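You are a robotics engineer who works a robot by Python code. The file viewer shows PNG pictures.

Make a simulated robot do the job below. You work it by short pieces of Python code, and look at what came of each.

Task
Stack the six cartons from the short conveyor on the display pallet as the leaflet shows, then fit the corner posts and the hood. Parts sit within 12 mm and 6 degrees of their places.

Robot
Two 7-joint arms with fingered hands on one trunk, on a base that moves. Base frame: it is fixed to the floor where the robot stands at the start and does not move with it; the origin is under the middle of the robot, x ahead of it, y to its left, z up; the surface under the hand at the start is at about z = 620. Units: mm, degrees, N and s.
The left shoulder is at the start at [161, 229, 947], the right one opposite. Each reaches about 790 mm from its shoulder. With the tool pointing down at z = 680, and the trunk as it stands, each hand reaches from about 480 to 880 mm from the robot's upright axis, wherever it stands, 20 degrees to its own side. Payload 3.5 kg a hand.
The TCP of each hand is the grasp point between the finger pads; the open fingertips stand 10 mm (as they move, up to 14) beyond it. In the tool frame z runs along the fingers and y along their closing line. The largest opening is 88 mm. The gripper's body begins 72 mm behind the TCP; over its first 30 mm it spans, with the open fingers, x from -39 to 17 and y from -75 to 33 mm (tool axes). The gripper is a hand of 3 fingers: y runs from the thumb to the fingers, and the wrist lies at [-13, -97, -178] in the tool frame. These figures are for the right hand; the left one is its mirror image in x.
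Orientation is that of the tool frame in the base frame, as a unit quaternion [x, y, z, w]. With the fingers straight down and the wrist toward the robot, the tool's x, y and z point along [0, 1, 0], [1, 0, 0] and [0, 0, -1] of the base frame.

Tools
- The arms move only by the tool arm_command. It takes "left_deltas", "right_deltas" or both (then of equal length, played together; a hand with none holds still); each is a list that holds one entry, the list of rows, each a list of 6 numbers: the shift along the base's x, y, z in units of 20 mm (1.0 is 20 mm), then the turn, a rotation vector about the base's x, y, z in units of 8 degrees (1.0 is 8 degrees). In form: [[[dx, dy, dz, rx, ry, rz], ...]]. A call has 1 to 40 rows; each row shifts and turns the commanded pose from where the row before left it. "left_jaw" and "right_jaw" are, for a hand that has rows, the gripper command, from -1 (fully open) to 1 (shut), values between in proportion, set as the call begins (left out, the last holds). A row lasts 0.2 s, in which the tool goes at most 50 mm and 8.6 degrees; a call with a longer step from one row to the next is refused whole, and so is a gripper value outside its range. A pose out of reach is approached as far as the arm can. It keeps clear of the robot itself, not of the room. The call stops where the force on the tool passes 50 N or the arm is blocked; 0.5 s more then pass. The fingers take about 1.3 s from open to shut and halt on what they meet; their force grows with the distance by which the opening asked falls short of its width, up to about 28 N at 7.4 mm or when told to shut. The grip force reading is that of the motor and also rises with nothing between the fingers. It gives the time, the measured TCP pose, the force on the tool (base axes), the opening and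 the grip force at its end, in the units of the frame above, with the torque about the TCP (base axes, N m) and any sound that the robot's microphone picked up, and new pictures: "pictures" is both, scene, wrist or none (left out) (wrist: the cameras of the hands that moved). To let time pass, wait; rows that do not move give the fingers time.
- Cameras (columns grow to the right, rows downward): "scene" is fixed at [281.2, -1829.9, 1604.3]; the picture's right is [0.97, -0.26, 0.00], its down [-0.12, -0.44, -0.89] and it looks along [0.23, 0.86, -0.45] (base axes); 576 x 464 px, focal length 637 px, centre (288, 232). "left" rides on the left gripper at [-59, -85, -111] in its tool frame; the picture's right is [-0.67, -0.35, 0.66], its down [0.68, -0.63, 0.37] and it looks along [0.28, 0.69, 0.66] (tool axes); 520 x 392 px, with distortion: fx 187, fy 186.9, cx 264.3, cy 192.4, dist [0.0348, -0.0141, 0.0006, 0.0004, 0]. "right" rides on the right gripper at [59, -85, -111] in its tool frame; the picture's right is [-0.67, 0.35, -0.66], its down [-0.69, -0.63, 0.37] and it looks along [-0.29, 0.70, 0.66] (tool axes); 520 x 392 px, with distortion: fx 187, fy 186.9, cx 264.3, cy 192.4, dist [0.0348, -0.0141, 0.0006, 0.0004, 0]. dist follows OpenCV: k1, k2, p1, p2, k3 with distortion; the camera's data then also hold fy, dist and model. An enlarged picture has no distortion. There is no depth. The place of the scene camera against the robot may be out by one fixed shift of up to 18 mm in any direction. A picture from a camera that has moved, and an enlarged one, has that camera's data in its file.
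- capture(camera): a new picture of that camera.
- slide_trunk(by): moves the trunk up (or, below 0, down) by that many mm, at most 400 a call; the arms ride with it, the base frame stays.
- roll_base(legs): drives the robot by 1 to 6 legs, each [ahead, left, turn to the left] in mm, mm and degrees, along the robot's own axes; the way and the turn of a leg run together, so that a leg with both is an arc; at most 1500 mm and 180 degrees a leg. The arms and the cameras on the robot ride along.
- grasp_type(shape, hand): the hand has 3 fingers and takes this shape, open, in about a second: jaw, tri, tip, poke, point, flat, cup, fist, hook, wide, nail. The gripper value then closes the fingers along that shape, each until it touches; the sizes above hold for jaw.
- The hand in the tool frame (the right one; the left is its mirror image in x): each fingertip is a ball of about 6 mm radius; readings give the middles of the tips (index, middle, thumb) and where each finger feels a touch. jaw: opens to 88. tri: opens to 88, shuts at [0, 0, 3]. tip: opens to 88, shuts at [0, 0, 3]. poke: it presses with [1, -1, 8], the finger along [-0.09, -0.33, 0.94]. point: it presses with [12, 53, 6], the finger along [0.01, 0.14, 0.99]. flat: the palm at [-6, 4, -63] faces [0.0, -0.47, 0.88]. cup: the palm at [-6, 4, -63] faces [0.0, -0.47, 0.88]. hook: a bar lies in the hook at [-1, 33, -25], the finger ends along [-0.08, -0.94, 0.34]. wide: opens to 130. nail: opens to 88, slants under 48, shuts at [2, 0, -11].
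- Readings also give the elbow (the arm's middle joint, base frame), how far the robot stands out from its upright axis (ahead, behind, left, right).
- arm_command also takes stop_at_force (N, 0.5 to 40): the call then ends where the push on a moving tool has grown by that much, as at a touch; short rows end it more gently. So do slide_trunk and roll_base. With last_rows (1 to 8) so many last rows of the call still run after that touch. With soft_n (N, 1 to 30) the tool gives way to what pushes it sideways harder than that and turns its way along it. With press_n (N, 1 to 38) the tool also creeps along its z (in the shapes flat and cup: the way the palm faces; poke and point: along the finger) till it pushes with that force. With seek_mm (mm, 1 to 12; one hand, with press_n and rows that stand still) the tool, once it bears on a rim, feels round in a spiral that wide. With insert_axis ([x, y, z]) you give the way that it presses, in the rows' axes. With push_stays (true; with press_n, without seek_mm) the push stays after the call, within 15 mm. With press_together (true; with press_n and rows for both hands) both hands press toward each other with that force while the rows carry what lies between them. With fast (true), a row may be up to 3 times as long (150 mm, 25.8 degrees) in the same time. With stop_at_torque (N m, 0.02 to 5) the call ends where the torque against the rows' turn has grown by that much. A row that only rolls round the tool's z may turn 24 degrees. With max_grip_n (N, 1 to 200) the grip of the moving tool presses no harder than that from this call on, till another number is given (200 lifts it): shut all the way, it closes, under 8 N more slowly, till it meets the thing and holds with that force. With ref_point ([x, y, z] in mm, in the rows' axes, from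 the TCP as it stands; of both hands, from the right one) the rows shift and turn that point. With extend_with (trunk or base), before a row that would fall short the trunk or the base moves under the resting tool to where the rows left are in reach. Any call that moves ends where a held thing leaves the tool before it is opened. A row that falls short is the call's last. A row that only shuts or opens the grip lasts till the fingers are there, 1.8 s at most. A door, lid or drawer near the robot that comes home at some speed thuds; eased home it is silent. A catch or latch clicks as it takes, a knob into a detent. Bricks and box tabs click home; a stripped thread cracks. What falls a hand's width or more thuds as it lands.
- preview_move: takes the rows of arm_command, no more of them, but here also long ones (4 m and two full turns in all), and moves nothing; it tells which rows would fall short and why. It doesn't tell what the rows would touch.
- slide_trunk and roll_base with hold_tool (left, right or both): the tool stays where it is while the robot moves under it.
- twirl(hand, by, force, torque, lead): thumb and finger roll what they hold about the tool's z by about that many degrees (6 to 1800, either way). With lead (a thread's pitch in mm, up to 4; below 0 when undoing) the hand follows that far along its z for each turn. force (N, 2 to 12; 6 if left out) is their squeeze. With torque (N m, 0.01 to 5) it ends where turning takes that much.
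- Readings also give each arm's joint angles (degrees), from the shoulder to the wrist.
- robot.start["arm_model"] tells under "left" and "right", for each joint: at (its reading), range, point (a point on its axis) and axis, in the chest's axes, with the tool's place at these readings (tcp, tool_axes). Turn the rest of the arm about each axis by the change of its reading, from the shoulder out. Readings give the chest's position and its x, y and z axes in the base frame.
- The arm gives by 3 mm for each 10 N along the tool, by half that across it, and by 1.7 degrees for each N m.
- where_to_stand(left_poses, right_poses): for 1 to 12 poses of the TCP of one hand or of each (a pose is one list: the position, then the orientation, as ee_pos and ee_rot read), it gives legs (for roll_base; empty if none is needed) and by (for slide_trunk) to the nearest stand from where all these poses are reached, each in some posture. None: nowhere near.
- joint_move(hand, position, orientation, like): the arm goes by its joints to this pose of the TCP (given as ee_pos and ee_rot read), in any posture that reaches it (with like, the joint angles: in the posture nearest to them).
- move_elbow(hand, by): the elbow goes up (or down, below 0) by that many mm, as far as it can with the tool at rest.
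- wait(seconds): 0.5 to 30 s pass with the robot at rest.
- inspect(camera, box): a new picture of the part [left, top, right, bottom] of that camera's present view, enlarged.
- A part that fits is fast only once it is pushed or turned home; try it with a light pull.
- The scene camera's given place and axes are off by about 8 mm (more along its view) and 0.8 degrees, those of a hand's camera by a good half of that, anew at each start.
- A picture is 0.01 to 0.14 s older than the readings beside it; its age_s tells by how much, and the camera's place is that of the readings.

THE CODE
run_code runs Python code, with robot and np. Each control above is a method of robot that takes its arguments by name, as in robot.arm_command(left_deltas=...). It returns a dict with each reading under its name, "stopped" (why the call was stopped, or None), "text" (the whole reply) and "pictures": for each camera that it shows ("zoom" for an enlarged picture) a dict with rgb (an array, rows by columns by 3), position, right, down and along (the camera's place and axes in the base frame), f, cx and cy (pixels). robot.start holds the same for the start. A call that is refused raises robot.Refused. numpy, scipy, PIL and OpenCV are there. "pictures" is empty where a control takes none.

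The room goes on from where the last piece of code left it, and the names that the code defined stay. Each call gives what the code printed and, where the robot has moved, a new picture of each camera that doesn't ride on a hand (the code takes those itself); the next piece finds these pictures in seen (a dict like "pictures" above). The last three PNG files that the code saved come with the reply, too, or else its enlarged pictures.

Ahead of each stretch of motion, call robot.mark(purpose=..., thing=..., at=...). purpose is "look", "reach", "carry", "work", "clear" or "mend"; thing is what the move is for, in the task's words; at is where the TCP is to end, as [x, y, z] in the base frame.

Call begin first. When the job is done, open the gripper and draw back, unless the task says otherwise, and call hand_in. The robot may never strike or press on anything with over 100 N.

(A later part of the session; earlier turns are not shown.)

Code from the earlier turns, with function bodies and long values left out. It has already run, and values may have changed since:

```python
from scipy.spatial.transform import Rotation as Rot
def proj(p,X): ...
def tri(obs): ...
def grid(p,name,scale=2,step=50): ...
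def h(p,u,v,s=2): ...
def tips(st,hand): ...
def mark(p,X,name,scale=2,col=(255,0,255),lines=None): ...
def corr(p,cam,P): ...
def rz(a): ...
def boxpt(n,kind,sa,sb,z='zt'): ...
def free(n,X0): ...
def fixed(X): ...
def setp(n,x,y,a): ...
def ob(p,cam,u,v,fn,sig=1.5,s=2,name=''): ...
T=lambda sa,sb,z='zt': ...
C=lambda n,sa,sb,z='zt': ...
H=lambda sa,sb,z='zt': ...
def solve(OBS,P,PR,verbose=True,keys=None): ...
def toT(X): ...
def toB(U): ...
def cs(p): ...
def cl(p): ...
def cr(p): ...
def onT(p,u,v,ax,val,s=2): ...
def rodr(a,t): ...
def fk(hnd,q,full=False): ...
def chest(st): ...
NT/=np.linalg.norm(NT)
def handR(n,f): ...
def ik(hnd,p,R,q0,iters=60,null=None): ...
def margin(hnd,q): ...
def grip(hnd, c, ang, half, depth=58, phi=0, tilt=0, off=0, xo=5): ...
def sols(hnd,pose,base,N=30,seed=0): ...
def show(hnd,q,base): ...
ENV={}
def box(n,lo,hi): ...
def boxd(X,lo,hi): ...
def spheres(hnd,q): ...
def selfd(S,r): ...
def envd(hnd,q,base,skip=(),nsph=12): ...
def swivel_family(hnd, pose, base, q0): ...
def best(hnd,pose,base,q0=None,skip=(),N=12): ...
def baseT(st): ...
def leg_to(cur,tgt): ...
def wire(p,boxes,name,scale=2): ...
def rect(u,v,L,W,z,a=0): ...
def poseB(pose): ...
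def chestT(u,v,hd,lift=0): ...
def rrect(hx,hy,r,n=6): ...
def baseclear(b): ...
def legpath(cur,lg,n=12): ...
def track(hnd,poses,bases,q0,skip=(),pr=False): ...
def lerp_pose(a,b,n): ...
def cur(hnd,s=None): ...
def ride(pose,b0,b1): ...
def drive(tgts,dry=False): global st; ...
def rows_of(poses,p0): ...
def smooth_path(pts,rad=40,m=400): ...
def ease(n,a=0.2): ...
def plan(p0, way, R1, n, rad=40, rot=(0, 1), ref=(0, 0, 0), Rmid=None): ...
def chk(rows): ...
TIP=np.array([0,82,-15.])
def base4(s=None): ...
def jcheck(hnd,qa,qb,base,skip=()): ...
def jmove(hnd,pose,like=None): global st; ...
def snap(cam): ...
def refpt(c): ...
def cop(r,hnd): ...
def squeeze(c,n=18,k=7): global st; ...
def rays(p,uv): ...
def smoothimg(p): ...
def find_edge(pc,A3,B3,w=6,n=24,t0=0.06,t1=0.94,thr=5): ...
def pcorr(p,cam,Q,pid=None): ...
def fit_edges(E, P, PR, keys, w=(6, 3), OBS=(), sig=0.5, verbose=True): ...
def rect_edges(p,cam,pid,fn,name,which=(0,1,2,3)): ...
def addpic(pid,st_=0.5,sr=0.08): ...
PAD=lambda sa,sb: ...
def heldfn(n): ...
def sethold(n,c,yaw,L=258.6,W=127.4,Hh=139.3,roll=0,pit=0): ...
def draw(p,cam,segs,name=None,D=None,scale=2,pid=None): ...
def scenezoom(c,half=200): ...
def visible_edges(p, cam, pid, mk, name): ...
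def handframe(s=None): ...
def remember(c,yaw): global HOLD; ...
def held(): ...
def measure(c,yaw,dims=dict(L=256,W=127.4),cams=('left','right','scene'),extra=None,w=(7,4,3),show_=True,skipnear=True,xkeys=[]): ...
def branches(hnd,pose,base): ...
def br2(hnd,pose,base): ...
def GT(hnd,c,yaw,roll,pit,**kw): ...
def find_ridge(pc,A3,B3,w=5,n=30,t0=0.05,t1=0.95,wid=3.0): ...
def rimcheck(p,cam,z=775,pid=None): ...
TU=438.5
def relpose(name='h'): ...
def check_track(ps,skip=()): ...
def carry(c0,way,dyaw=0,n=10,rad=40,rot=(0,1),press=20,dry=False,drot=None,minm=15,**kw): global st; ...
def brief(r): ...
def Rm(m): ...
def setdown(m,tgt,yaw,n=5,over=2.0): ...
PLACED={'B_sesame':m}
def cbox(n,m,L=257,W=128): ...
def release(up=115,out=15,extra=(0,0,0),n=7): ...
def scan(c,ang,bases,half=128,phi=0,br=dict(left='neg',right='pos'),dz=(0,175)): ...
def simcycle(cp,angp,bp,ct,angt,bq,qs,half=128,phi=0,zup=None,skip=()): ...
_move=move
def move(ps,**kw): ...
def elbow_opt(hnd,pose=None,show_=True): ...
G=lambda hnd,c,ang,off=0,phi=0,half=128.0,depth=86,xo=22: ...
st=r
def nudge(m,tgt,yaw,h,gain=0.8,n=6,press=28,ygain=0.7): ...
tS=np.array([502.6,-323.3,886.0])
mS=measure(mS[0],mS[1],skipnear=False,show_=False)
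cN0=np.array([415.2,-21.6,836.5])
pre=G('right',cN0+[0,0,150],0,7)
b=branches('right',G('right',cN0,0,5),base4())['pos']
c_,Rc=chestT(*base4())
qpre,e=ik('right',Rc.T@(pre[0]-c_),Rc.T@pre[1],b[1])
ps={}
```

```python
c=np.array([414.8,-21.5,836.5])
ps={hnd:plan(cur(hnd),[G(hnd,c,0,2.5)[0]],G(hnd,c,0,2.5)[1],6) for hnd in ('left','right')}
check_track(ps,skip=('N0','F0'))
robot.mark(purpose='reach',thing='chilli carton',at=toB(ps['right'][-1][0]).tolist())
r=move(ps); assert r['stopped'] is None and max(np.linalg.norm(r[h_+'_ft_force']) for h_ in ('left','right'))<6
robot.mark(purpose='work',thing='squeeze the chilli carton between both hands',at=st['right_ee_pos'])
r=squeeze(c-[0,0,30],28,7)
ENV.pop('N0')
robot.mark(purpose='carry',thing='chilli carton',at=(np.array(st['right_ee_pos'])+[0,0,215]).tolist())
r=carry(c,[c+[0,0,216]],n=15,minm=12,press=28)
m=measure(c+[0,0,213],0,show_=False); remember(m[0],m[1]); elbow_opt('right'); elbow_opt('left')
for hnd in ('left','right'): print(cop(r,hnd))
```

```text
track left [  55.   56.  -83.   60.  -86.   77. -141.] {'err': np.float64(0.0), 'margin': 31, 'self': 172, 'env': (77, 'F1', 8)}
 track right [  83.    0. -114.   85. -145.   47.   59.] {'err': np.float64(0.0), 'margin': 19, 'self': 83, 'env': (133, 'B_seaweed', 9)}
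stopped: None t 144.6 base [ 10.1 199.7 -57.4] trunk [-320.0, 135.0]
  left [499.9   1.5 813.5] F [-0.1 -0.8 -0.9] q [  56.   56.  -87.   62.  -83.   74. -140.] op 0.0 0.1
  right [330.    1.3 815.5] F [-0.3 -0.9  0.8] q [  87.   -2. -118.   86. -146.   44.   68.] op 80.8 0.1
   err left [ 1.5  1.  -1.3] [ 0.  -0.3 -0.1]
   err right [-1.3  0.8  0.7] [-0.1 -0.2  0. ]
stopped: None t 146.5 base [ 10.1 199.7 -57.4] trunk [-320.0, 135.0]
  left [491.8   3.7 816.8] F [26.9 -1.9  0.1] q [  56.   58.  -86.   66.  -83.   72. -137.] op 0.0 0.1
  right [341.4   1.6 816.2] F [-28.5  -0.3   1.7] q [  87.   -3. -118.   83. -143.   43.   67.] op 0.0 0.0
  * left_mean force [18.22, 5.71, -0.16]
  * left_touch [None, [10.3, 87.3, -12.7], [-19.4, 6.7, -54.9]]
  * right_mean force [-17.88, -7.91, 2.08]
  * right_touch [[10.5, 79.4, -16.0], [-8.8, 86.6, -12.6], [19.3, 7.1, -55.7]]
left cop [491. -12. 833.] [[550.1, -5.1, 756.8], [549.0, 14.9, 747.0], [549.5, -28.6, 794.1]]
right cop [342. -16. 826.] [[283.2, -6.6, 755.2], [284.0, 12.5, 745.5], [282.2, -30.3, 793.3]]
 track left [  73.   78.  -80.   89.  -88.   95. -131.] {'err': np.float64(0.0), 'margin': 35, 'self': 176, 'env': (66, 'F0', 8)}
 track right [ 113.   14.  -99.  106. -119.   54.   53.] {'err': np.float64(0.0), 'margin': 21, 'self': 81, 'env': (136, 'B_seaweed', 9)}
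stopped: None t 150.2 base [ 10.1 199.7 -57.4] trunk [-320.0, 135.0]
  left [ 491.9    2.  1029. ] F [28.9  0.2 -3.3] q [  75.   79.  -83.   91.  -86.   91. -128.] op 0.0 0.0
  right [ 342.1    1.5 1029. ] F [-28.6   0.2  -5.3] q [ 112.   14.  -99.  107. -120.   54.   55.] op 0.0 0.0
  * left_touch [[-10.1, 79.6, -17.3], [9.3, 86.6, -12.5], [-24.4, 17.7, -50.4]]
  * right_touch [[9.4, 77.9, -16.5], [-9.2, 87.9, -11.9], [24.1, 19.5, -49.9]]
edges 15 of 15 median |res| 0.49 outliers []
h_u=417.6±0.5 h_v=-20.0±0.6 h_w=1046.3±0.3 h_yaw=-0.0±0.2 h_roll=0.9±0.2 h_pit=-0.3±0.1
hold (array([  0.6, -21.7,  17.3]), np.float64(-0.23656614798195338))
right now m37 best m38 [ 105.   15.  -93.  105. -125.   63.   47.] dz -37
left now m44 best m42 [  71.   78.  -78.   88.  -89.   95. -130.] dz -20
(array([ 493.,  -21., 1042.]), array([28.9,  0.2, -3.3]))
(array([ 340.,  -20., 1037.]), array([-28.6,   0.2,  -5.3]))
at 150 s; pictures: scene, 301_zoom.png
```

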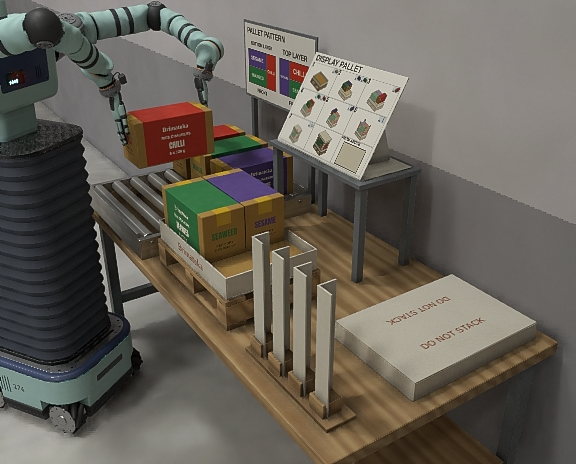

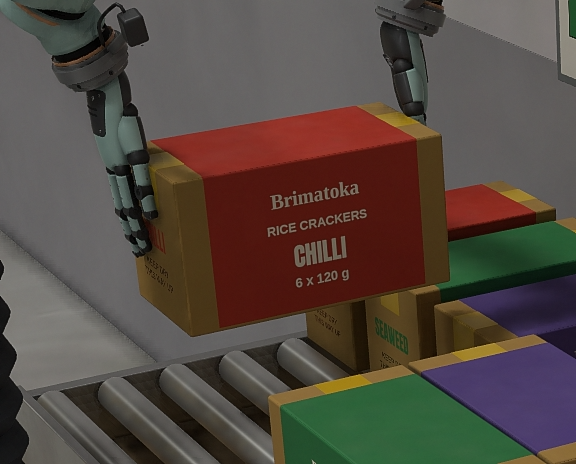

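```python
tgt=np.array([TU,-518.3,885.7])
robot.mark(purpose='carry',thing='chilli carton',at=toB(tgt+[-75,22,-20]).tolist())
b_=baseT(st)
r=drive([(8,b_[1]-502,b_[2])])
c,yaw=held(); print(c,yaw)
m=measure(c,yaw,show_=False); remember(m[0],m[1])
```

```text
legs [[422.04388114191823, -271.8219375691436, 0.0]] clear [168.  39.]
stopped: None t 153.7 base [   0.1 -289.8  -57.9] trunk [-320.0, 135.0]
  left [ 475.8 -493.3 1029.4] F [28.5  0.9 -0.7] q [  75.   79.  -83.   91.  -86.   91. -128.] op 0.0 0.1
  right [ 328.  -494.7 1030. ] F [-29.4  -0.5  -3.5] q [ 112.   14.  -99.  107. -120.   54.   55.] op 0.0 0.1
  * left_touch [[-10.2, 79.9, -16.4], [10.0, 86.8, -13.0], [-26.0, 17.3, -51.4]]
  * right_touch [[10.3, 78.0, -16.3], [-8.5, 87.1, -11.9], [24.7, 20.9, -49.3]]
[ 402.6 -515.7 1047. ] 0.29854143386032383
edges 15 of 15 median |res| 0.54 outliers []
h_u=403.4±0.5 h_v=-516.9±0.5 h_w=1046.4±0.3 h_yaw=-0.7±0.2 h_roll=2.5±0.2 h_pit=-0.2±0.1
hold (array([  1.3, -22.9,  16.7]), np.float64(-1.2631683375132368))
at 154 s; pictures: scene, 306_zoom.png
```

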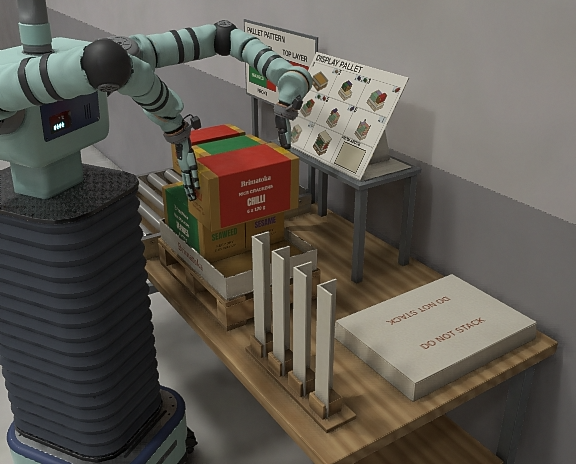

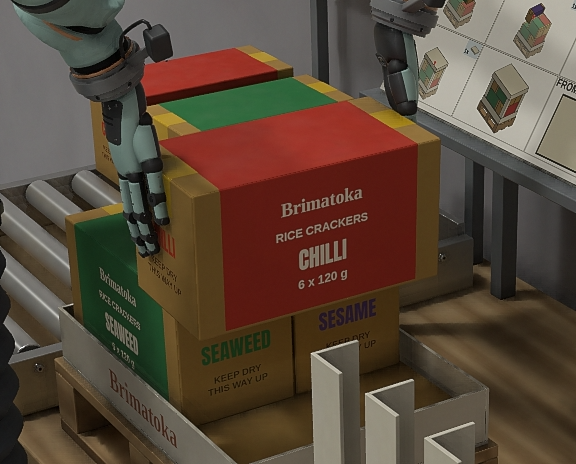

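```python
r=carry(m[0],[[tgt[0]-4,-533,m[0][2]-8],[tgt[0],-529,928]],drot=Rm(m).T,n=20,rad=30,rot=(0,0.35),press=28)
c,yaw=held()
m=measure(c,yaw,show_=False); print(tgt)
```

```text
track left [  61.   65.  -79.   70.  -87.   84. -139.] {'err': np.float64(0.0), 'margin': 33, 'self': 185, 'env': (91, 'leaf1', 7)}
 track right [  99.    2. -108.   86. -127.   49.   51.] {'err': np.float64(0.0), 'margin': 25, 'self': 83, 'env': (114, 'B_seaweed', 8)}
stopped: None t 158.2 base [   0.2 -289.7  -57.9] trunk [-320.0, 135.0]
  left [ 513.2 -504.7  910.3] F [27.7  1.   0.1] q [  63.   67.  -84.   72.  -84.   81. -138.] op 80.7 0.0
  right [ 362.9 -507.8  910.1] F [-27.4  -1.   -3.1] q [  99.    2. -108.   87. -128.   49.   53.] op 0.0 0.1
  * left_touch [[-9.9, 77.9, -16.9], [9.6, 73.8, -18.3], [-22.9, 19.2, -50.9]]
  * right_touch [[9.9, 79.3, -17.6], [-8.6, 87.1, -13.7], [24.7, 20.1, -49.6]]
edges 15 of 15 median |res| 0.53 outliers []
h_u=438.2±0.6 h_v=-527.0±0.5 h_w=928.7±0.4 h_yaw=1.0±0.1 h_roll=-0.9±0.2 h_pit=0.3±0.1
[ 438.5 -518.3  885.7]
at 158 s; pictures: scene, 312_zoom.png
```

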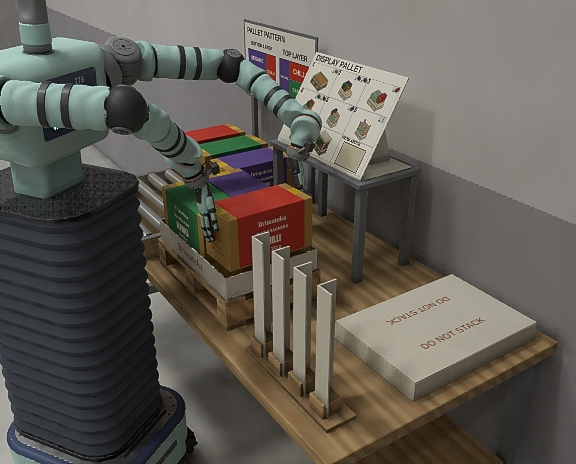

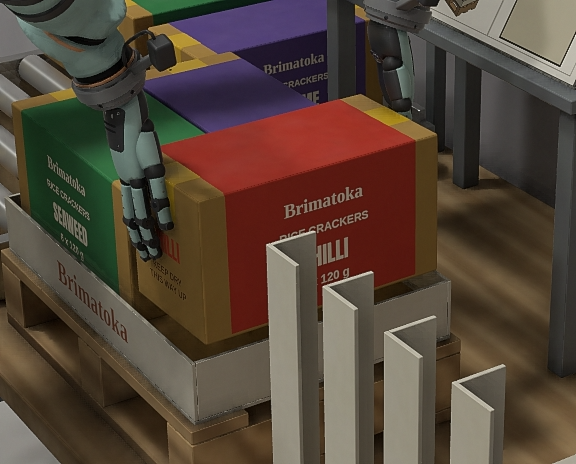

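```python
r=nudge(m,tgt+[0,-0.7,0],0,5,n=9,gain=0.9)
m=measure(tgt+[0,-1,5],0,show_=False); print(tgt)
```

```text
track left [  59.   62.  -81.   64.  -87.   82. -142.] {'err': np.float64(0.0), 'margin': 30, 'self': 180, 'env': (70, 'leaf0', 7)}
 track right [  93.   -2. -110.   81. -131.   48.   52.] {'err': np.float64(0.0), 'margin': 21, 'self': 80, 'env': (76, 'B_seaweed', 8)}
stopped: None t 160.5 base [   0.2 -289.7  -57.9] trunk [-320.0, 135.0]
  left [ 512.5 -498.2  873.8] F [27.6 -0.2 -0.3] q [  60.   63.  -84.   67.  -84.   79. -141.] op 0.2 0.0
  right [ 365.4 -499.7  872.9] F [-27.1  -0.4  -4.3] q [  94.   -2. -110.   82. -132.   48.   55.] op 0.0 0.0
  * left_touch [[-10.2, 78.9, -15.8], [9.1, 87.8, -13.6], [-22.7, 17.5, -51.2]]
  * right_touch [[9.1, 79.7, -16.5], [-8.8, 87.3, -12.5], [25.5, 18.9, -49.7]]
edges 12 of 15 median |res| 0.37 outliers []
h_u=438.1±0.5 h_v=-519.7±0.5 h_w=890.2±0.4 h_yaw=0.3±0.2 h_roll=0.0±0.2 h_pit=0.0±0.1
[ 438.5 -518.3  885.7]
at 160 s; pictures: scene, 318_zoom.png
```

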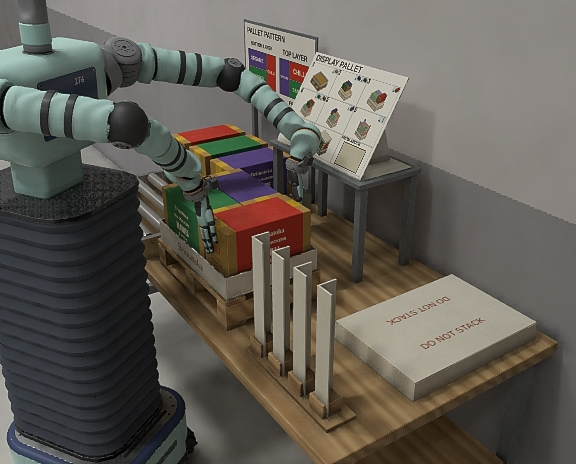

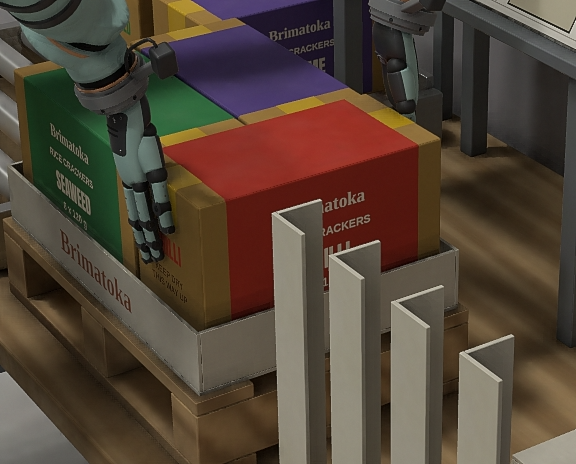

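```python
r=carry(m[0],[m[0]+[0.2,1.8,-2.5],m[0]+[0.2,1.8,-6.5]],-0.2,n=4,rad=1,press=28)
robot.mark(purpose='clear',thing='chilli carton',at=(np.array(st['right_ee_pos'])+[0,0,140]).tolist())
r=release(140,out=27,n=8)
m=measure(tgt,0,skipnear=False,show_=True); PLACED['B_chilli']=m; cbox('B_chilli',m)
for n in ('B_sesame','B_seaweed'): mm=measure(PLACED[n][0],PLACED[n][1],skipnear=False,show_=False,w=(3,3))
```

```text
track left [  59.   61.  -82.   63.  -86.   81. -143.] {'err': np.float64(0.0), 'margin': 29, 'self': 180, 'env': (67, 'leaf0', 7)}
 track right [  92.   -3. -110.   80. -131.   48.   52.] {'err': np.float64(0.0), 'margin': 20, 'self': 79, 'env': (69, 'B_seaweed', 8)}
stopped: None t 161.8 base [   0.2 -289.7  -57.9] trunk [-320.0, 135.0]
  left [ 512.  -497.1  868.5] F [29.6 -0.7  0.2] q [  60.   63.  -84.   66.  -84.   78. -141.] op 80.6 0.0
  right [ 365.6 -497.6  866.3] F [-27.6  -1.1  -1.4] q [  93.   -3. -111.   81. -132.   48.   55.] op 0.0 0.0
  * left_touch [[-10.1, 78.4, -16.2], [8.9, 85.7, -11.0], [-22.7, 18.1, -51.4]]
  * right_touch [[9.4, 78.2, -17.2], [-9.0, 86.7, -13.2], [28.0, 19.5, -48.1]]
stopped: None t 163.9 base [   0.2 -289.7  -57.9] trunk [-320.0, 135.0]
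  left [ 529.2 -498.2 1004.7] F [-0.7 -0.3  0.1] q [  72.   74.  -84.   75.  -86.   94. -143.] op 80.6 0.1
  right [ 344.6 -495.9 1008.4] F [ 0.6 -0.2 -0.4] q [ 107.   11.  -98.  102. -125.   59.   50.] op 80.8 0.0
   err left [-9.8 -1.2 -3.8] [-0.1  0.8 -1.1]
   err right [6.  1.8 2.1] [ 0.1 -0.4  1. ]
edges 15 of 17 median |res| 0.41 outliers []
h_u=437.8±0.4 h_v=-520.6±0.6 h_w=887.2±0.5 h_yaw=0.4±0.1 h_roll=0.4±0.3 h_pit=-0.3±0.2
edges 11 of 25 median |res| 0.37 outliers []
h_u=503.0±0.5 h_v=-325.2±0.7 h_w=886.5±0.4 h_yaw=89.6±0.2 h_roll=0.1±0.2 h_pit=-0.1±0.1
edges 14 of 25 median |res| 0.37 outliers []
h_u=371.8±0.4 h_v=-326.6±0.6 h_w=886.7±0.4 h_yaw=89.9±0.1 h_roll=-0.3±0.2 h_pit=-0.1±0.1
at 164 s; pictures: scene, a.png, b.png, c.png
```

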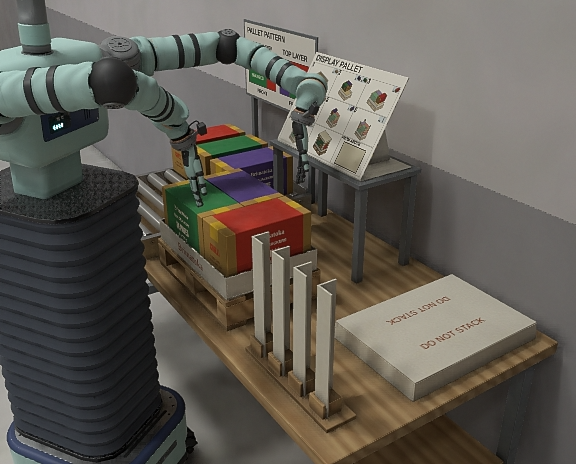

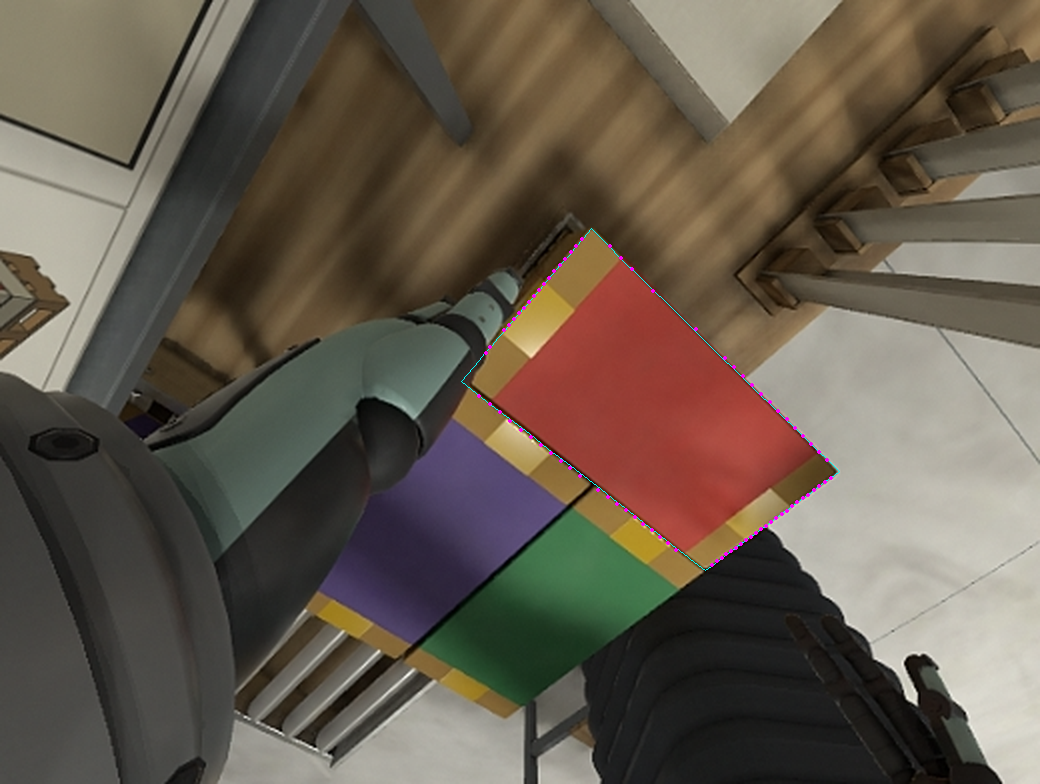

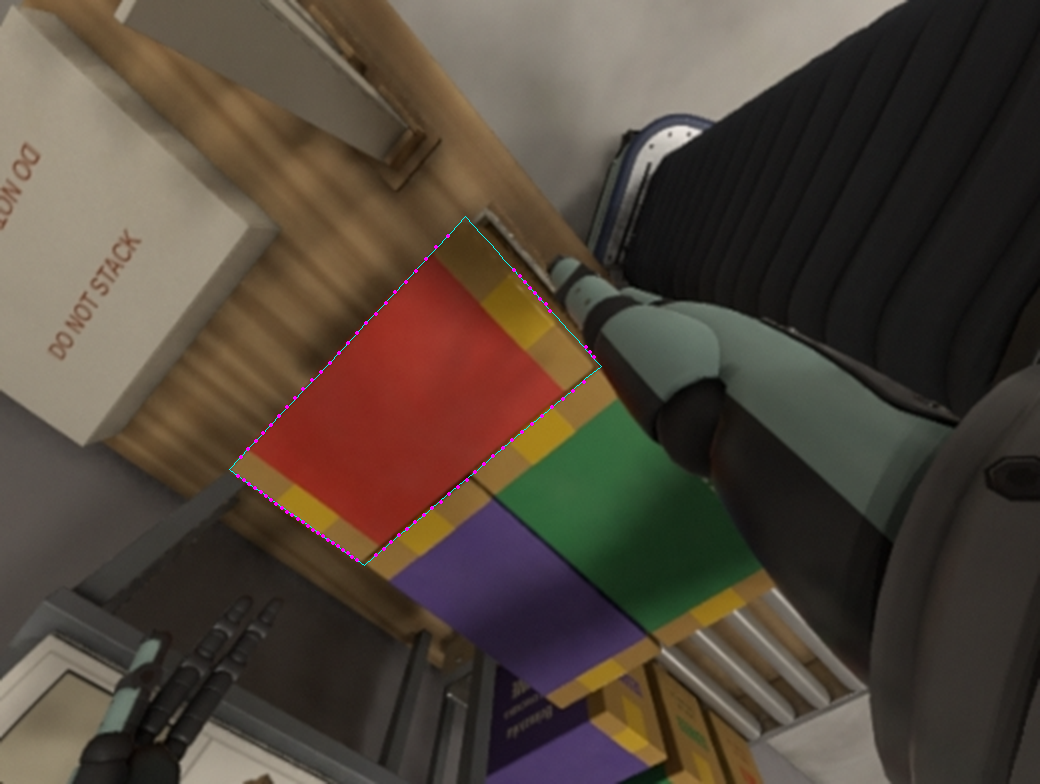

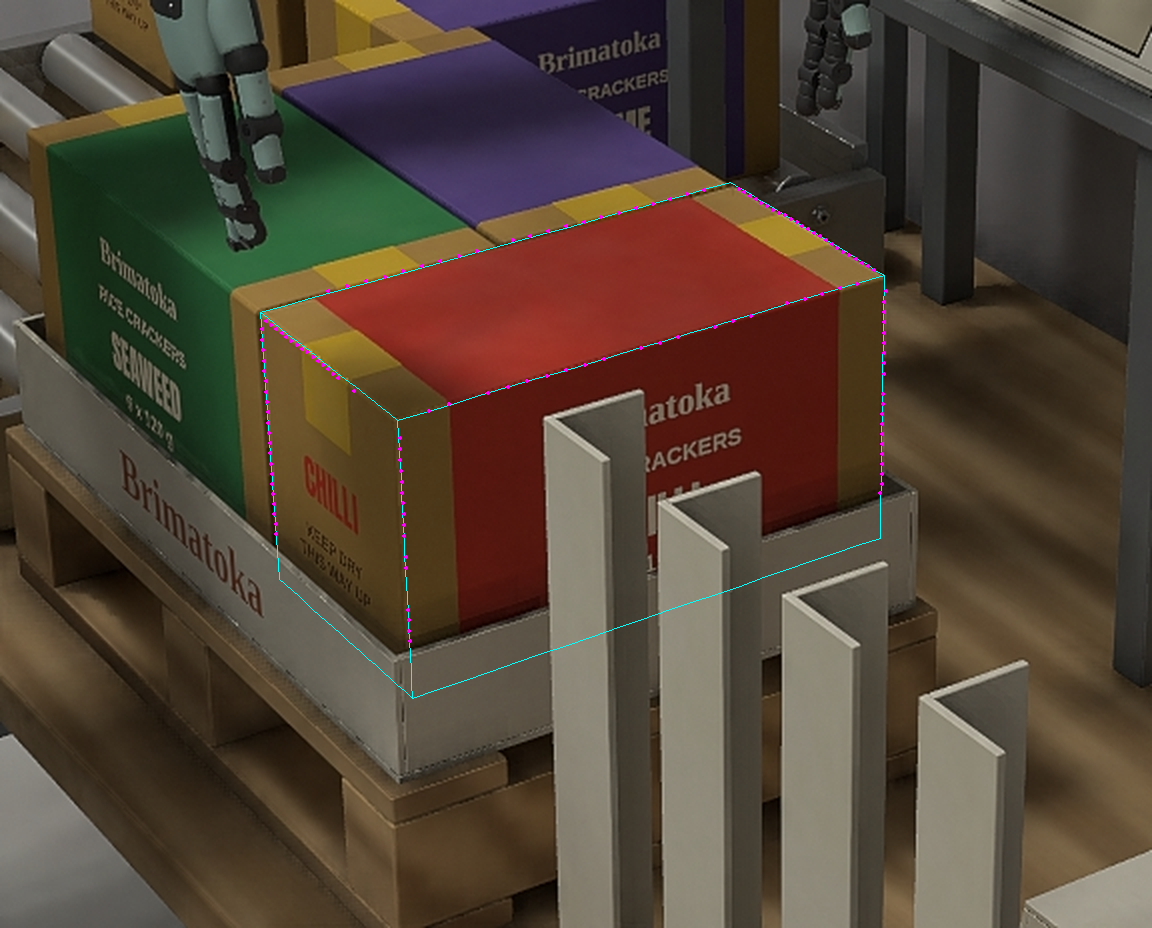

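```python
GS=lambda hnd,c,ang,off=0,phi=15,depth=90,xo=-1,tilt=-3: grip(hnd,c,ang,63.9,tilt=tilt,off=off,phi=phi,xo=xo,depth=depth)
def contact_pt(hnd,pose,pt=(21,12,-53)):
    s=-1 if hnd=='left' else 1; return pose[0]+pose[1]@(np.array(pt)*[s,1,1])
print(contact_pt('right',G('right',(0,0,0),90)),contact_pt('right',GS('right',(0,0,0),90)),contact_pt('right',GS('right',(0,0,0),90,phi=25,xo=-14,depth=94)))
def simcycle2(cp,bp,ct,angt,bq,zu=1046,back=200,**kw):
    for hnd in ('left','right'):
        g=GS(hnd,cp,90,**kw); b=branches(hnd,g,bp)['pos']
        if b is None: print(hnd,'no pick'); continue
        c0_=np.array([cp[0]-back,cp[1],zu])
        q1,i1=track(hnd,lerp_pose(g,GS(hnd,np.array(cp)+[0,0,30],90,**kw),2)+lerp_pose(GS(hnd,np.array(cp)+[0,0,30],90,**kw),GS(hnd,c0_,90,**kw),5),[bp]*7,b[1],skip=('F0','F1','F2'))
        c1=ride((c0_,np.eye(3)),bp,bq)[0]; a1=90+bq[2]-bp[2]
        poses=[GS(hnd,c1*(1-t)+np.array([ct[0],ct[1],zu])*t,a1*(1-t)+angt*t,**kw) for t in np.linspace(0,1,9)]+[GS(hnd,ct,angt,**kw)]
        q2,i2=track(hnd,poses,[bq]*len(poses),q1)
        print(' ',hnd,'pick',b[0],[int(x) for x in b[1]],'lift',i1,'\n      shift',(np.array(ct)-c1).round(0),'place',q2.round(0),i2)
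for L in (100,50):
    print('L',L)
    simcycle2((715,307,836.5),(-15,307,0,L),(503,-452,1025.5),0,(-20,-110,-45,L),back=150)
    simcycle2((715,143,836.5),(-15,143,0,L),(343,-452,1025.5),0,(-110,-110,-45,L),back=150)
    simcycle2((715,-22,836.5),(-15,-22,0,L),(438,-228,1025.5),90,(-130,-228,0,L),back=150)
```

```text
[  -1.  -133.2   -6.4] [  0.7 -66.3  -7.7] [ -0.6 -66.3 -13. ]
L 100
  left pick 50 [96, 33, -73, 52, -104, 69, -76] lift {'err': np.float64(0.0), 'margin': 44, 'self': 126, 'env': (185, 'board', 9)} 
      shift [113.  68. -20.] place [ 113.   59.  -82.   62.  -85.  106. -142.] {'err': np.float64(0.0), 'margin': 28, 'self': 137, 'env': (127, 'leaf2', 7)}
  right pick 50 [96, 33, -73, 52, -104, 69, -76] lift {'err': np.float64(0.0), 'margin': 44, 'self': 125, 'env': (185, 'board', 9)} 
      shift [113.  68. -20.] place [ 133.   24.  -89.   77. -112.   87.   10.] {'err': np.float64(0.0), 'margin': 36, 'self': 65, 'env': (187, 'B_seaweed', 8)}
  left pick 50 [96, 33, -73, 52, -104, 69, -76] lift {'err': np.float64(0.0), 'margin': 44, 'self': 126, 'env': (185, 'board', 9)} 
      shift [ 43.  68. -20.] place [ 112.   62.  -77.   81.  -84.   98. -124.] {'err': np.float64(0.0), 'margin': 44, 'self': 137, 'env': (187, 'B_seaweed', 8)}
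  right pick 50 [96, 33, -73, 52, -104, 69, -76] lift {'err': np.float64(0.0), 'margin': 44, 'self': 125, 'env': (91, 'B_seaweed', 3)} 
      shift [ 43.  68. -20.] place [ 133.   36.  -87.   99. -116.   89.   19.] {'err': np.float64(0.0), 'margin': 36, 'self': 84, 'env': (196, 'B_seaweed', 8)}
  left pick 50 [96, 33, -73, 52, -104, 69, -76] lift {'err': np.float64(0.0), 'margin': 44, 'self': 126, 'env': (175, 'shelf', 9)} 
      shift [-12.   0. -20.] place [ 117.   60.  -77.  105. -100.   78.  -43.] {'err': np.float64(0.0), 'margin': 39, 'self': 137, 'env': (196, 'B_seaweed', 8)}
  right pick 50 [96, 33, -73, 52, -104, 69, -76] lift {'err': np.float64(0.0), 'margin': 44, 'self': 125, 'env': (20, 'shelf', 8)} 
      shift [-12.   0. -20.] place [ 116.   61.  -77.  105. -100.   78.  -44.] {'err': np.float64(0.0), 'margin': 39, 'self': 136, 'env': (185, 'post0', 3)}
L 50
  left pick 63 [106, 41, -77, 65, -101, 71, -68] lift {'err': np.float64(0.0), 'margin': 42, 'self': 123, 'env': (185, 'board', 9)} 
      shift [113.  68. -20.] place [ 123.   63.  -81.   65.  -87.  113. -141.] {'err': np.float64(0.0), 'margin': 28, 'self': 133, 'env': (127, 'leaf2', 7)}
  right pick 63 [106, 42, -77, 65, -101, 71, -68] lift {'err': np.float64(0.0), 'margin': 42, 'self': 122, 'env': (176, 'B_sesame', 3)} 
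      shift [113.  68. -20.] place [ 141.   27.  -85.   77. -113.   96.    5.] {'err': np.float64(0.0), 'margin': 27, 'self': 62, 'env': (187, 'B_seaweed', 8)}
  left pick 63 [106, 41, -77, 65, -101, 71, -68] lift {'err': np.float64(0.0), 'margin': 42, 'self': 123, 'env': (185, 'board', 9)} 
      shift [ 43.  68. -20.] place [ 121.   65.  -75.   83.  -85.  105. -123.] {'err': np.float64(0.0), 'margin': 42, 'self': 133, 'env': (146, 'B_seaweed', 0)}
  right pick 63 [106, 42, -77, 65, -101, 71, -68] lift {'err': np.float64(0.0), 'margin': 42, 'self': 122, 'env': (66, 'B_seaweed', 3)} 
      shift [ 43.  68. -20.] place [ 141.   38.  -82.   98. -115.   98.   14.] {'err': np.float64(0.0), 'margin': 28, 'self': 83, 'env': (196, 'B_seaweed', 8)}
  left pick 63 [106, 41, -77, 65, -101, 71, -68] lift {'err': np.float64(0.0), 'margin': 42, 'self': 123, 'env': (175, 'shelf', 9)} 
      shift [-12.   0. -20.] place [125.  62. -72. 105. -99.  88. -45.] {'err': np.float64(0.0), 'margin': 39, 'self': 133, 'env': (196, 'B_seaweed', 8)}
  right pick 63 [106, 42, -77, 65, -101, 71, -68] lift {'err': np.float64(0.0), 'margin': 42, 'self': 122, 'env': (20, 'shelf', 8)} 
      shift [-12.   0. -20.] place [124.  63. -72. 105. -99.  87. -46.] {'err': np.float64(0.0), 'margin': 39, 'self': 131, 'env': (148, 'post0', 3)}
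at 164 s; pictures: none, as the robot has not moved
```

```python
GS=lambda hnd,c,ang,off=0,phi=20,depth=92,xo=-7,tilt=-3: grip(hnd,c,ang,63.9,tilt=tilt,off=off,phi=phi,xo=xo,depth=depth)
cF2=np.array([715.3,307.4,836.5])
robot.mark(purpose='reach',thing='chilli carton, far row',at=toB(cF2+[-20,-12,-20]).tolist())
drive([(-60,-60,-29),(-22,307,0)])
ps={}
for hnd in ('left','right'):
    g=GS(hnd,(560,307,1190),90,8); tp=g[0]+g[1]@TIP
    ps[hnd]=plan(cur(hnd),[tp],g[1],16,ref=TIP)
check_track(ps)
r=move(ps)
r=robot.slide_trunk(by=-190); st=r; brief(r); print(r['chest position'],r['chest axes'],r['stands out'])
cc,Rc=chest(r); b_=baseT(r); print((toT(cc)-[b_[0],b_[1],0])@rz(b_[2]),np.degrees(np.arcsin(-Rc[2,0])),base4())
```

```text
legs [[-203.86754638261772, 126.61660018364277, 28.949999999999996], [-55.69242816536267, 368.74816808591555, 29.0]] clear [47. 48.]
stopped: None t 167.9 base [-30.7 308.1   1.1] trunk [-319.0, 136.0]
  left [ 420.6  652.3 1004.4] F [ 0.3 -0.4  0.8] q [  72.   74.  -84.   75.  -86.   94. -143.] op 80.6 0.0
  right [ 325.2  495.4 1007.5] F [-0.6 -0.4  0.1] q [ 107.   11.  -98.  102. -125.   59.   50.] op 80.8 0.0
 track left [  97.   45.  -80.   82. -100.   69.  -58.] {'err': np.float64(0.0), 'margin': 30, 'self': 142, 'env': (353, 'board', 9)}
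 track right [102.  50. -89.  85. -92.  63. -55.] {'err': np.float64(0.0), 'margin': 36, 'self': 89, 'env': (353, 'board', 9)}
stopped: None t 171.9 base [-30.7 307.9   1. ] trunk [-319.0, 136.0]
  left [ 544.   331.8 1156.2] F [-0.5 -0.7 -0.3] q [  93.   46.  -74.   85. -106.   73.  -57.] op 80.6 0.1
  right [ 542.1  287.1 1159. ] F [-0.7 -0.4 -0.9] q [107.  50. -96.  88. -87.  58. -53.] op 80.8 0.0
   err left [-1.6  2.1 -0.5] [-0.2 -0.1 -0.2]
   err right [-3.6  2.8  2.3] [-0.3  0.3  0.1]
stopped: None t 174.9 base [-30.7 307.9   1. ] trunk [-129.0, 326.0]
  left [542.2 331.7 968.5] F [ 0.8 -0.4  0.4] q [ 106.   57.  -71.  104. -112.   78.  -44.] op 80.6 0.1
  right [541.4 287.9 969.7] F [ 0.5 -0.3 -0.1] q [ 113.   62.  -80.  106. -105.   71.  -41.] op 80.8 0.1
[-76.5, 300.6, 1042.4] [[0.9008, 0.3338, -0.2779], [-0.3474, 0.9377, 0.0], [0.2606, 0.0965, 0.9606]] [623.0, 258.0, 435.0, 453.0]
[  57.     0.2 1042.4] 16.13442236975198 (np.float64(-30.691884823515224), np.float64(307.906882362152), 0.9500000000000028, 89.0)
at 175 s; pictures: scene
```

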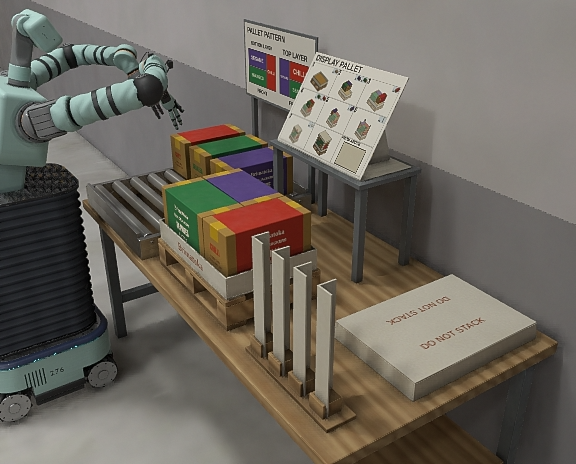

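```python
def chestT(u,v,hd,lift=0):
    Ls=[0,89,280,415]; x=np.interp(lift,Ls,[106,57,-8,-20]); z=np.interp(lift,Ls,[934,1042.4,1242,1380]); pit=np.interp(lift,Ls,[26,16.1,3.2,2])
    return np.array([u,v,0])+rz(hd)@np.array([x,0,z]), rz(hd)@Rot.from_euler('y',pit,degrees=True).as_matrix()
ps={}
for hnd in ('left','right'):
    g=GS(hnd,cF2+[0,0,118],90,3 if hnd=='right' else 6); tp=g[0]+g[1]@TIP
    ps[hnd]=plan(cur(hnd),[tp+[-15,0,22],tp],g[1],8,ref=TIP,rad=20)
check_track(ps)
r=move(ps)
for hnd in ('left','right'): print(toT(tips(st,hnd)))
m=measure(cF2,0,dims=dict(L=257,W=127.4),skipnear=False,w=(4,3))
```

```text
track left [108.  34. -80.  48. -94.  72. -80.] {'err': np.float64(0.0), 'margin': 44, 'self': 114, 'env': (160, 'F2', 8)}
 track right [108.  38. -82.  53. -93.  70. -77.] {'err': np.float64(0.0), 'margin': 42, 'self': 119, 'env': (155, 'F1', 8)}
stopped: None t 177.0 base [-30.7 307.9   1. ] trunk [-129.0, 326.0]
  left [702.1 330.  918. ] F [-0.2 -0.7  0.1] q [ 105.   34.  -73.   50. -102.   76.  -80.] op 80.6 0.2
  right [704.8 291.5 919.5] F [ 0.1 -0.9  0.5] q [107.  39. -80.  54. -95.  71. -76.] op 80.8 0.0
   err left [ 1.2  1.9 -3.2] [ 0.1  0.6 -0.4]
   err right [ 3.9  1.8 -1.7] [0.1 0.  0.1]
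[[731.5 390.1 866.5]
 [715.7 390.1 851.8]
 [741.1 388.7 909.9]]
[[734.3 232.6 869.2]
 [719.1 234.9 854. ]
 [743.6 232.9 911.9]]
edges 15 of 17 median |res| 0.46 outliers []
h_u=714.7±0.4 h_v=306.1±0.6 h_w=836.6±0.3 h_yaw=-0.3±0.1 h_roll=-0.1±0.2 h_pit=-0.3±0.1
at 177 s; pictures: scene, a.png, b.png, c.png
```

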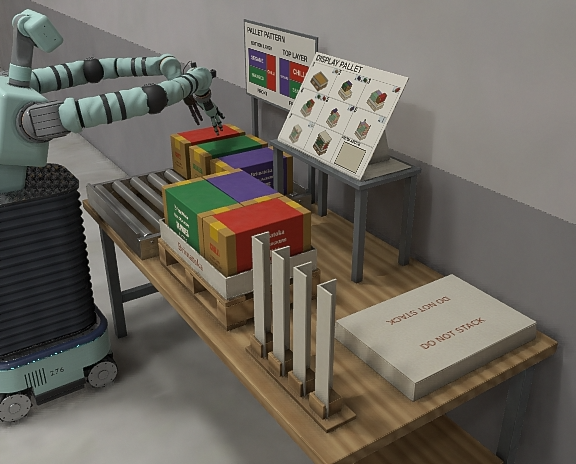

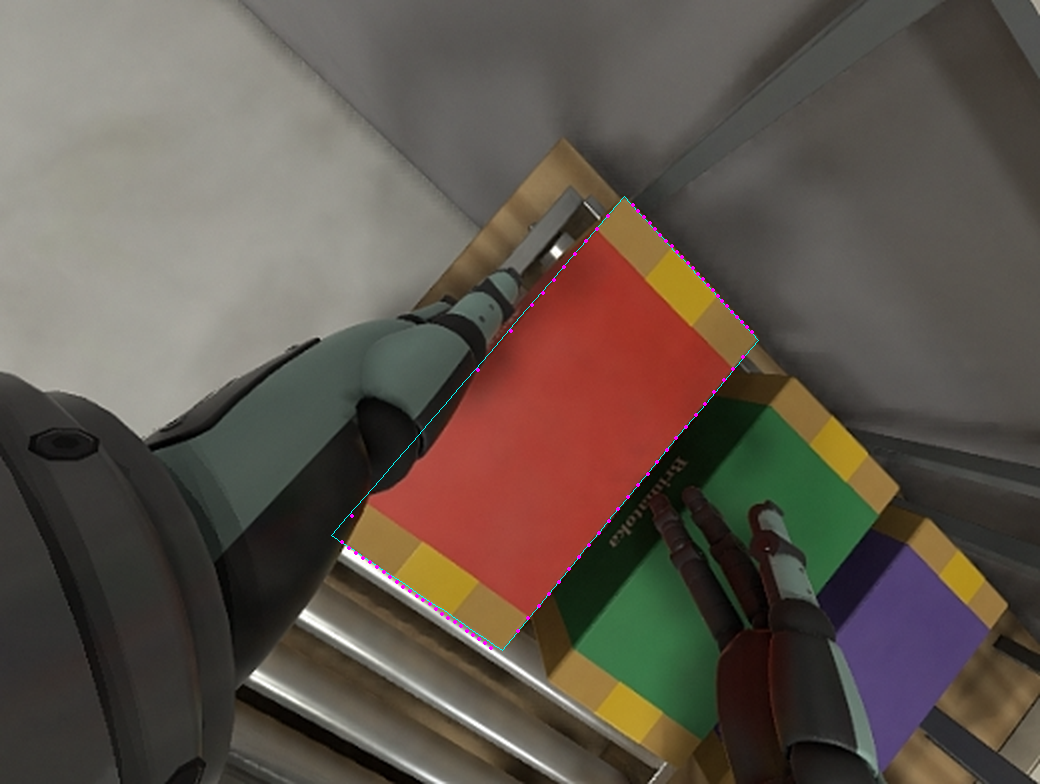

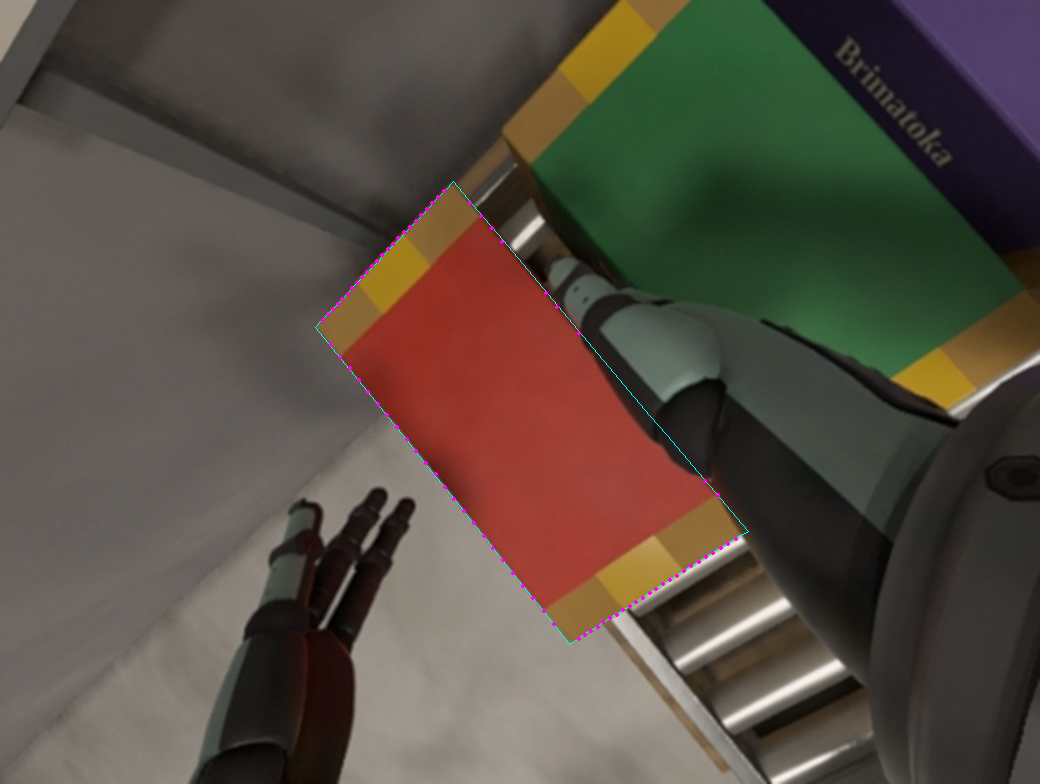

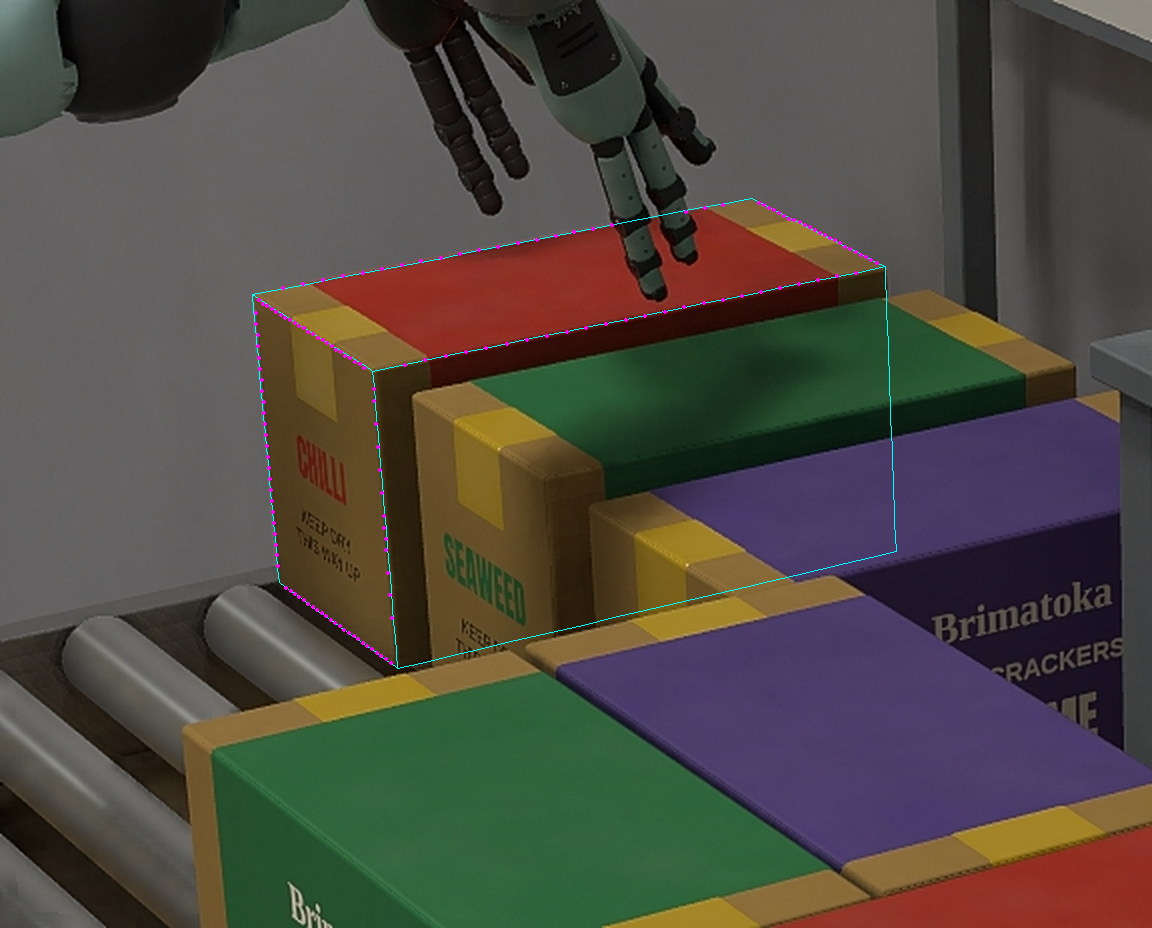

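```python
def rel(d,n,**kw):
    ps={hnd:plan(cur(hnd),[cur(hnd)[0]+np.array(v,float)],cur(hnd)[1],n) for hnd,v in d.items()}
    return _move(ps,**kw)
def axis_now():
    n_=cur('right')[1]@NT-cur('left')[1]@NT; n_[2]=0; return n_/np.linalg.norm(n_)
def sqforce(r=None):
    r=r or st; ax=axis_now(); return (toT(r['left_ft_force'])@ax-toT(r['right_ft_force'])@ax)/2
c=np.array([715.0,306.8,836.5])
gl,gr=GS('left',c,90,2),GS('right',c,90,2)
dl=gl[0]-cur('left')[0]; dr=gr[0]-cur('right')[0]; print(dl,dr)
dl[0]*=0.6; dr[0]*=0.6; dr[1]*=0.5
robot.mark(purpose='reach',thing='chilli carton, far row',at=toB(gr[0]).tolist())
r=rel(dict(left=dl,right=dr),7)
for hnd in ('left','right'): print(toT(tips(st,hnd)))
assert max(np.linalg.norm(r[h_+'_ft_force']) for h_ in ('left','right'))<6
```

```text
[  -1.5   -6.5 -114.8] [  -4.2   -1.4 -116.3]
stopped: None t 179.4 base [-30.7 307.9   1. ] trunk [-129.0, 326.0]
  left [700.8 324.  802.3] F [ 1.  -1.1 -0.6] q [  95.   28.  -74.   46. -103.   64.  -78.] op 80.6 0.0
  right [702.3 289.2 801.4] F [ 0.5  0.  -0.1] q [ 96.  35. -81.  53. -97.  59. -73.] op 80.8 0.0
[[730.  384.2 750.8]
 [714.2 384.1 736.1]
 [739.7 382.8 794.2]]
[[731.8 230.3 751.1]
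 [716.6 232.6 735.9]
 [741.1 230.6 793.8]]
at 179 s; pictures: scene
```

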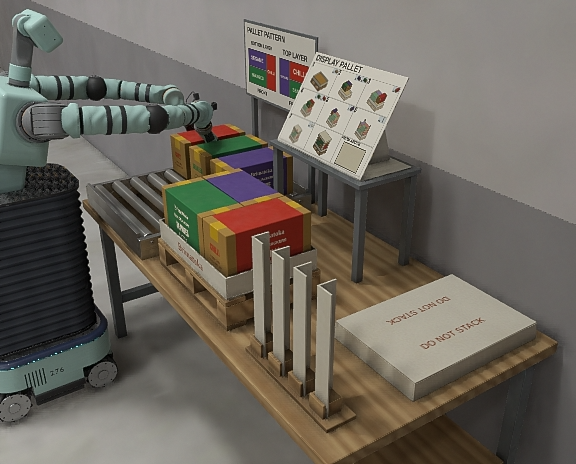

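```python
def possq(d,n=4):
    ax=axis_now(); r=rel(dict(left=-ax*d,right=ax*d),n,quiet=True); print('squeeze',round(sqforce(),1),'stopped',r['stopped']); return r
robot.mark(purpose='work',thing='squeeze the far chilli carton between both hands',at=st['right_ee_pos'])
r=possq(14,5)
f=sqforce()
if f<27: r=possq(min(6,(30-f)/2.6),2)
brief(r)
for hnd in ('left','right'): print(hnd,cop(r,hnd),toT(tips(st,hnd)).tolist())
```

```text
squeeze 22.2 stopped None
squeeze 27.6 stopped None
stopped: None t 181.8 base [-30.7 307.9   1. ] trunk [-129.0, 326.0]
  left [706.4 318.1 805.5] F [ 0.6 27.2  0.4] q [  95.   27.  -73.   44. -102.   64.  -78.] op 80.6 0.1
  right [701.7 293.4 803.4] F [ -1.4 -27.9  -2.2] q [ 96.  35. -80.  54. -98.  58. -71.] op 80.8 0.1
  * left_touch [None, None, [-18.8, 3.1, -59.1]]
  * right_touch [None, None, [18.9, 3.1, -58.4]]
left (array([713., 317., 838.]), array([ 0.6, 27.2,  0.4])) [[734.5292889158088, 377.6659008532222, 752.7265520807367], [718.7318079523349, 376.9606349040636, 738.0149173942162], [745.0788175379593, 377.6535922925578, 796.5138481190829]]
right (array([712., 290., 833.]), array([ -1.4, -27.9,  -2.2])) [[730.2648688775618, 234.99145530124807, 751.9952673081502], [715.1976812089133, 233.915266390931, 734.6032670440335], [739.9022780698843, 235.12483688397333, 794.3289720056265]]
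at 182 s; pictures: scene
```

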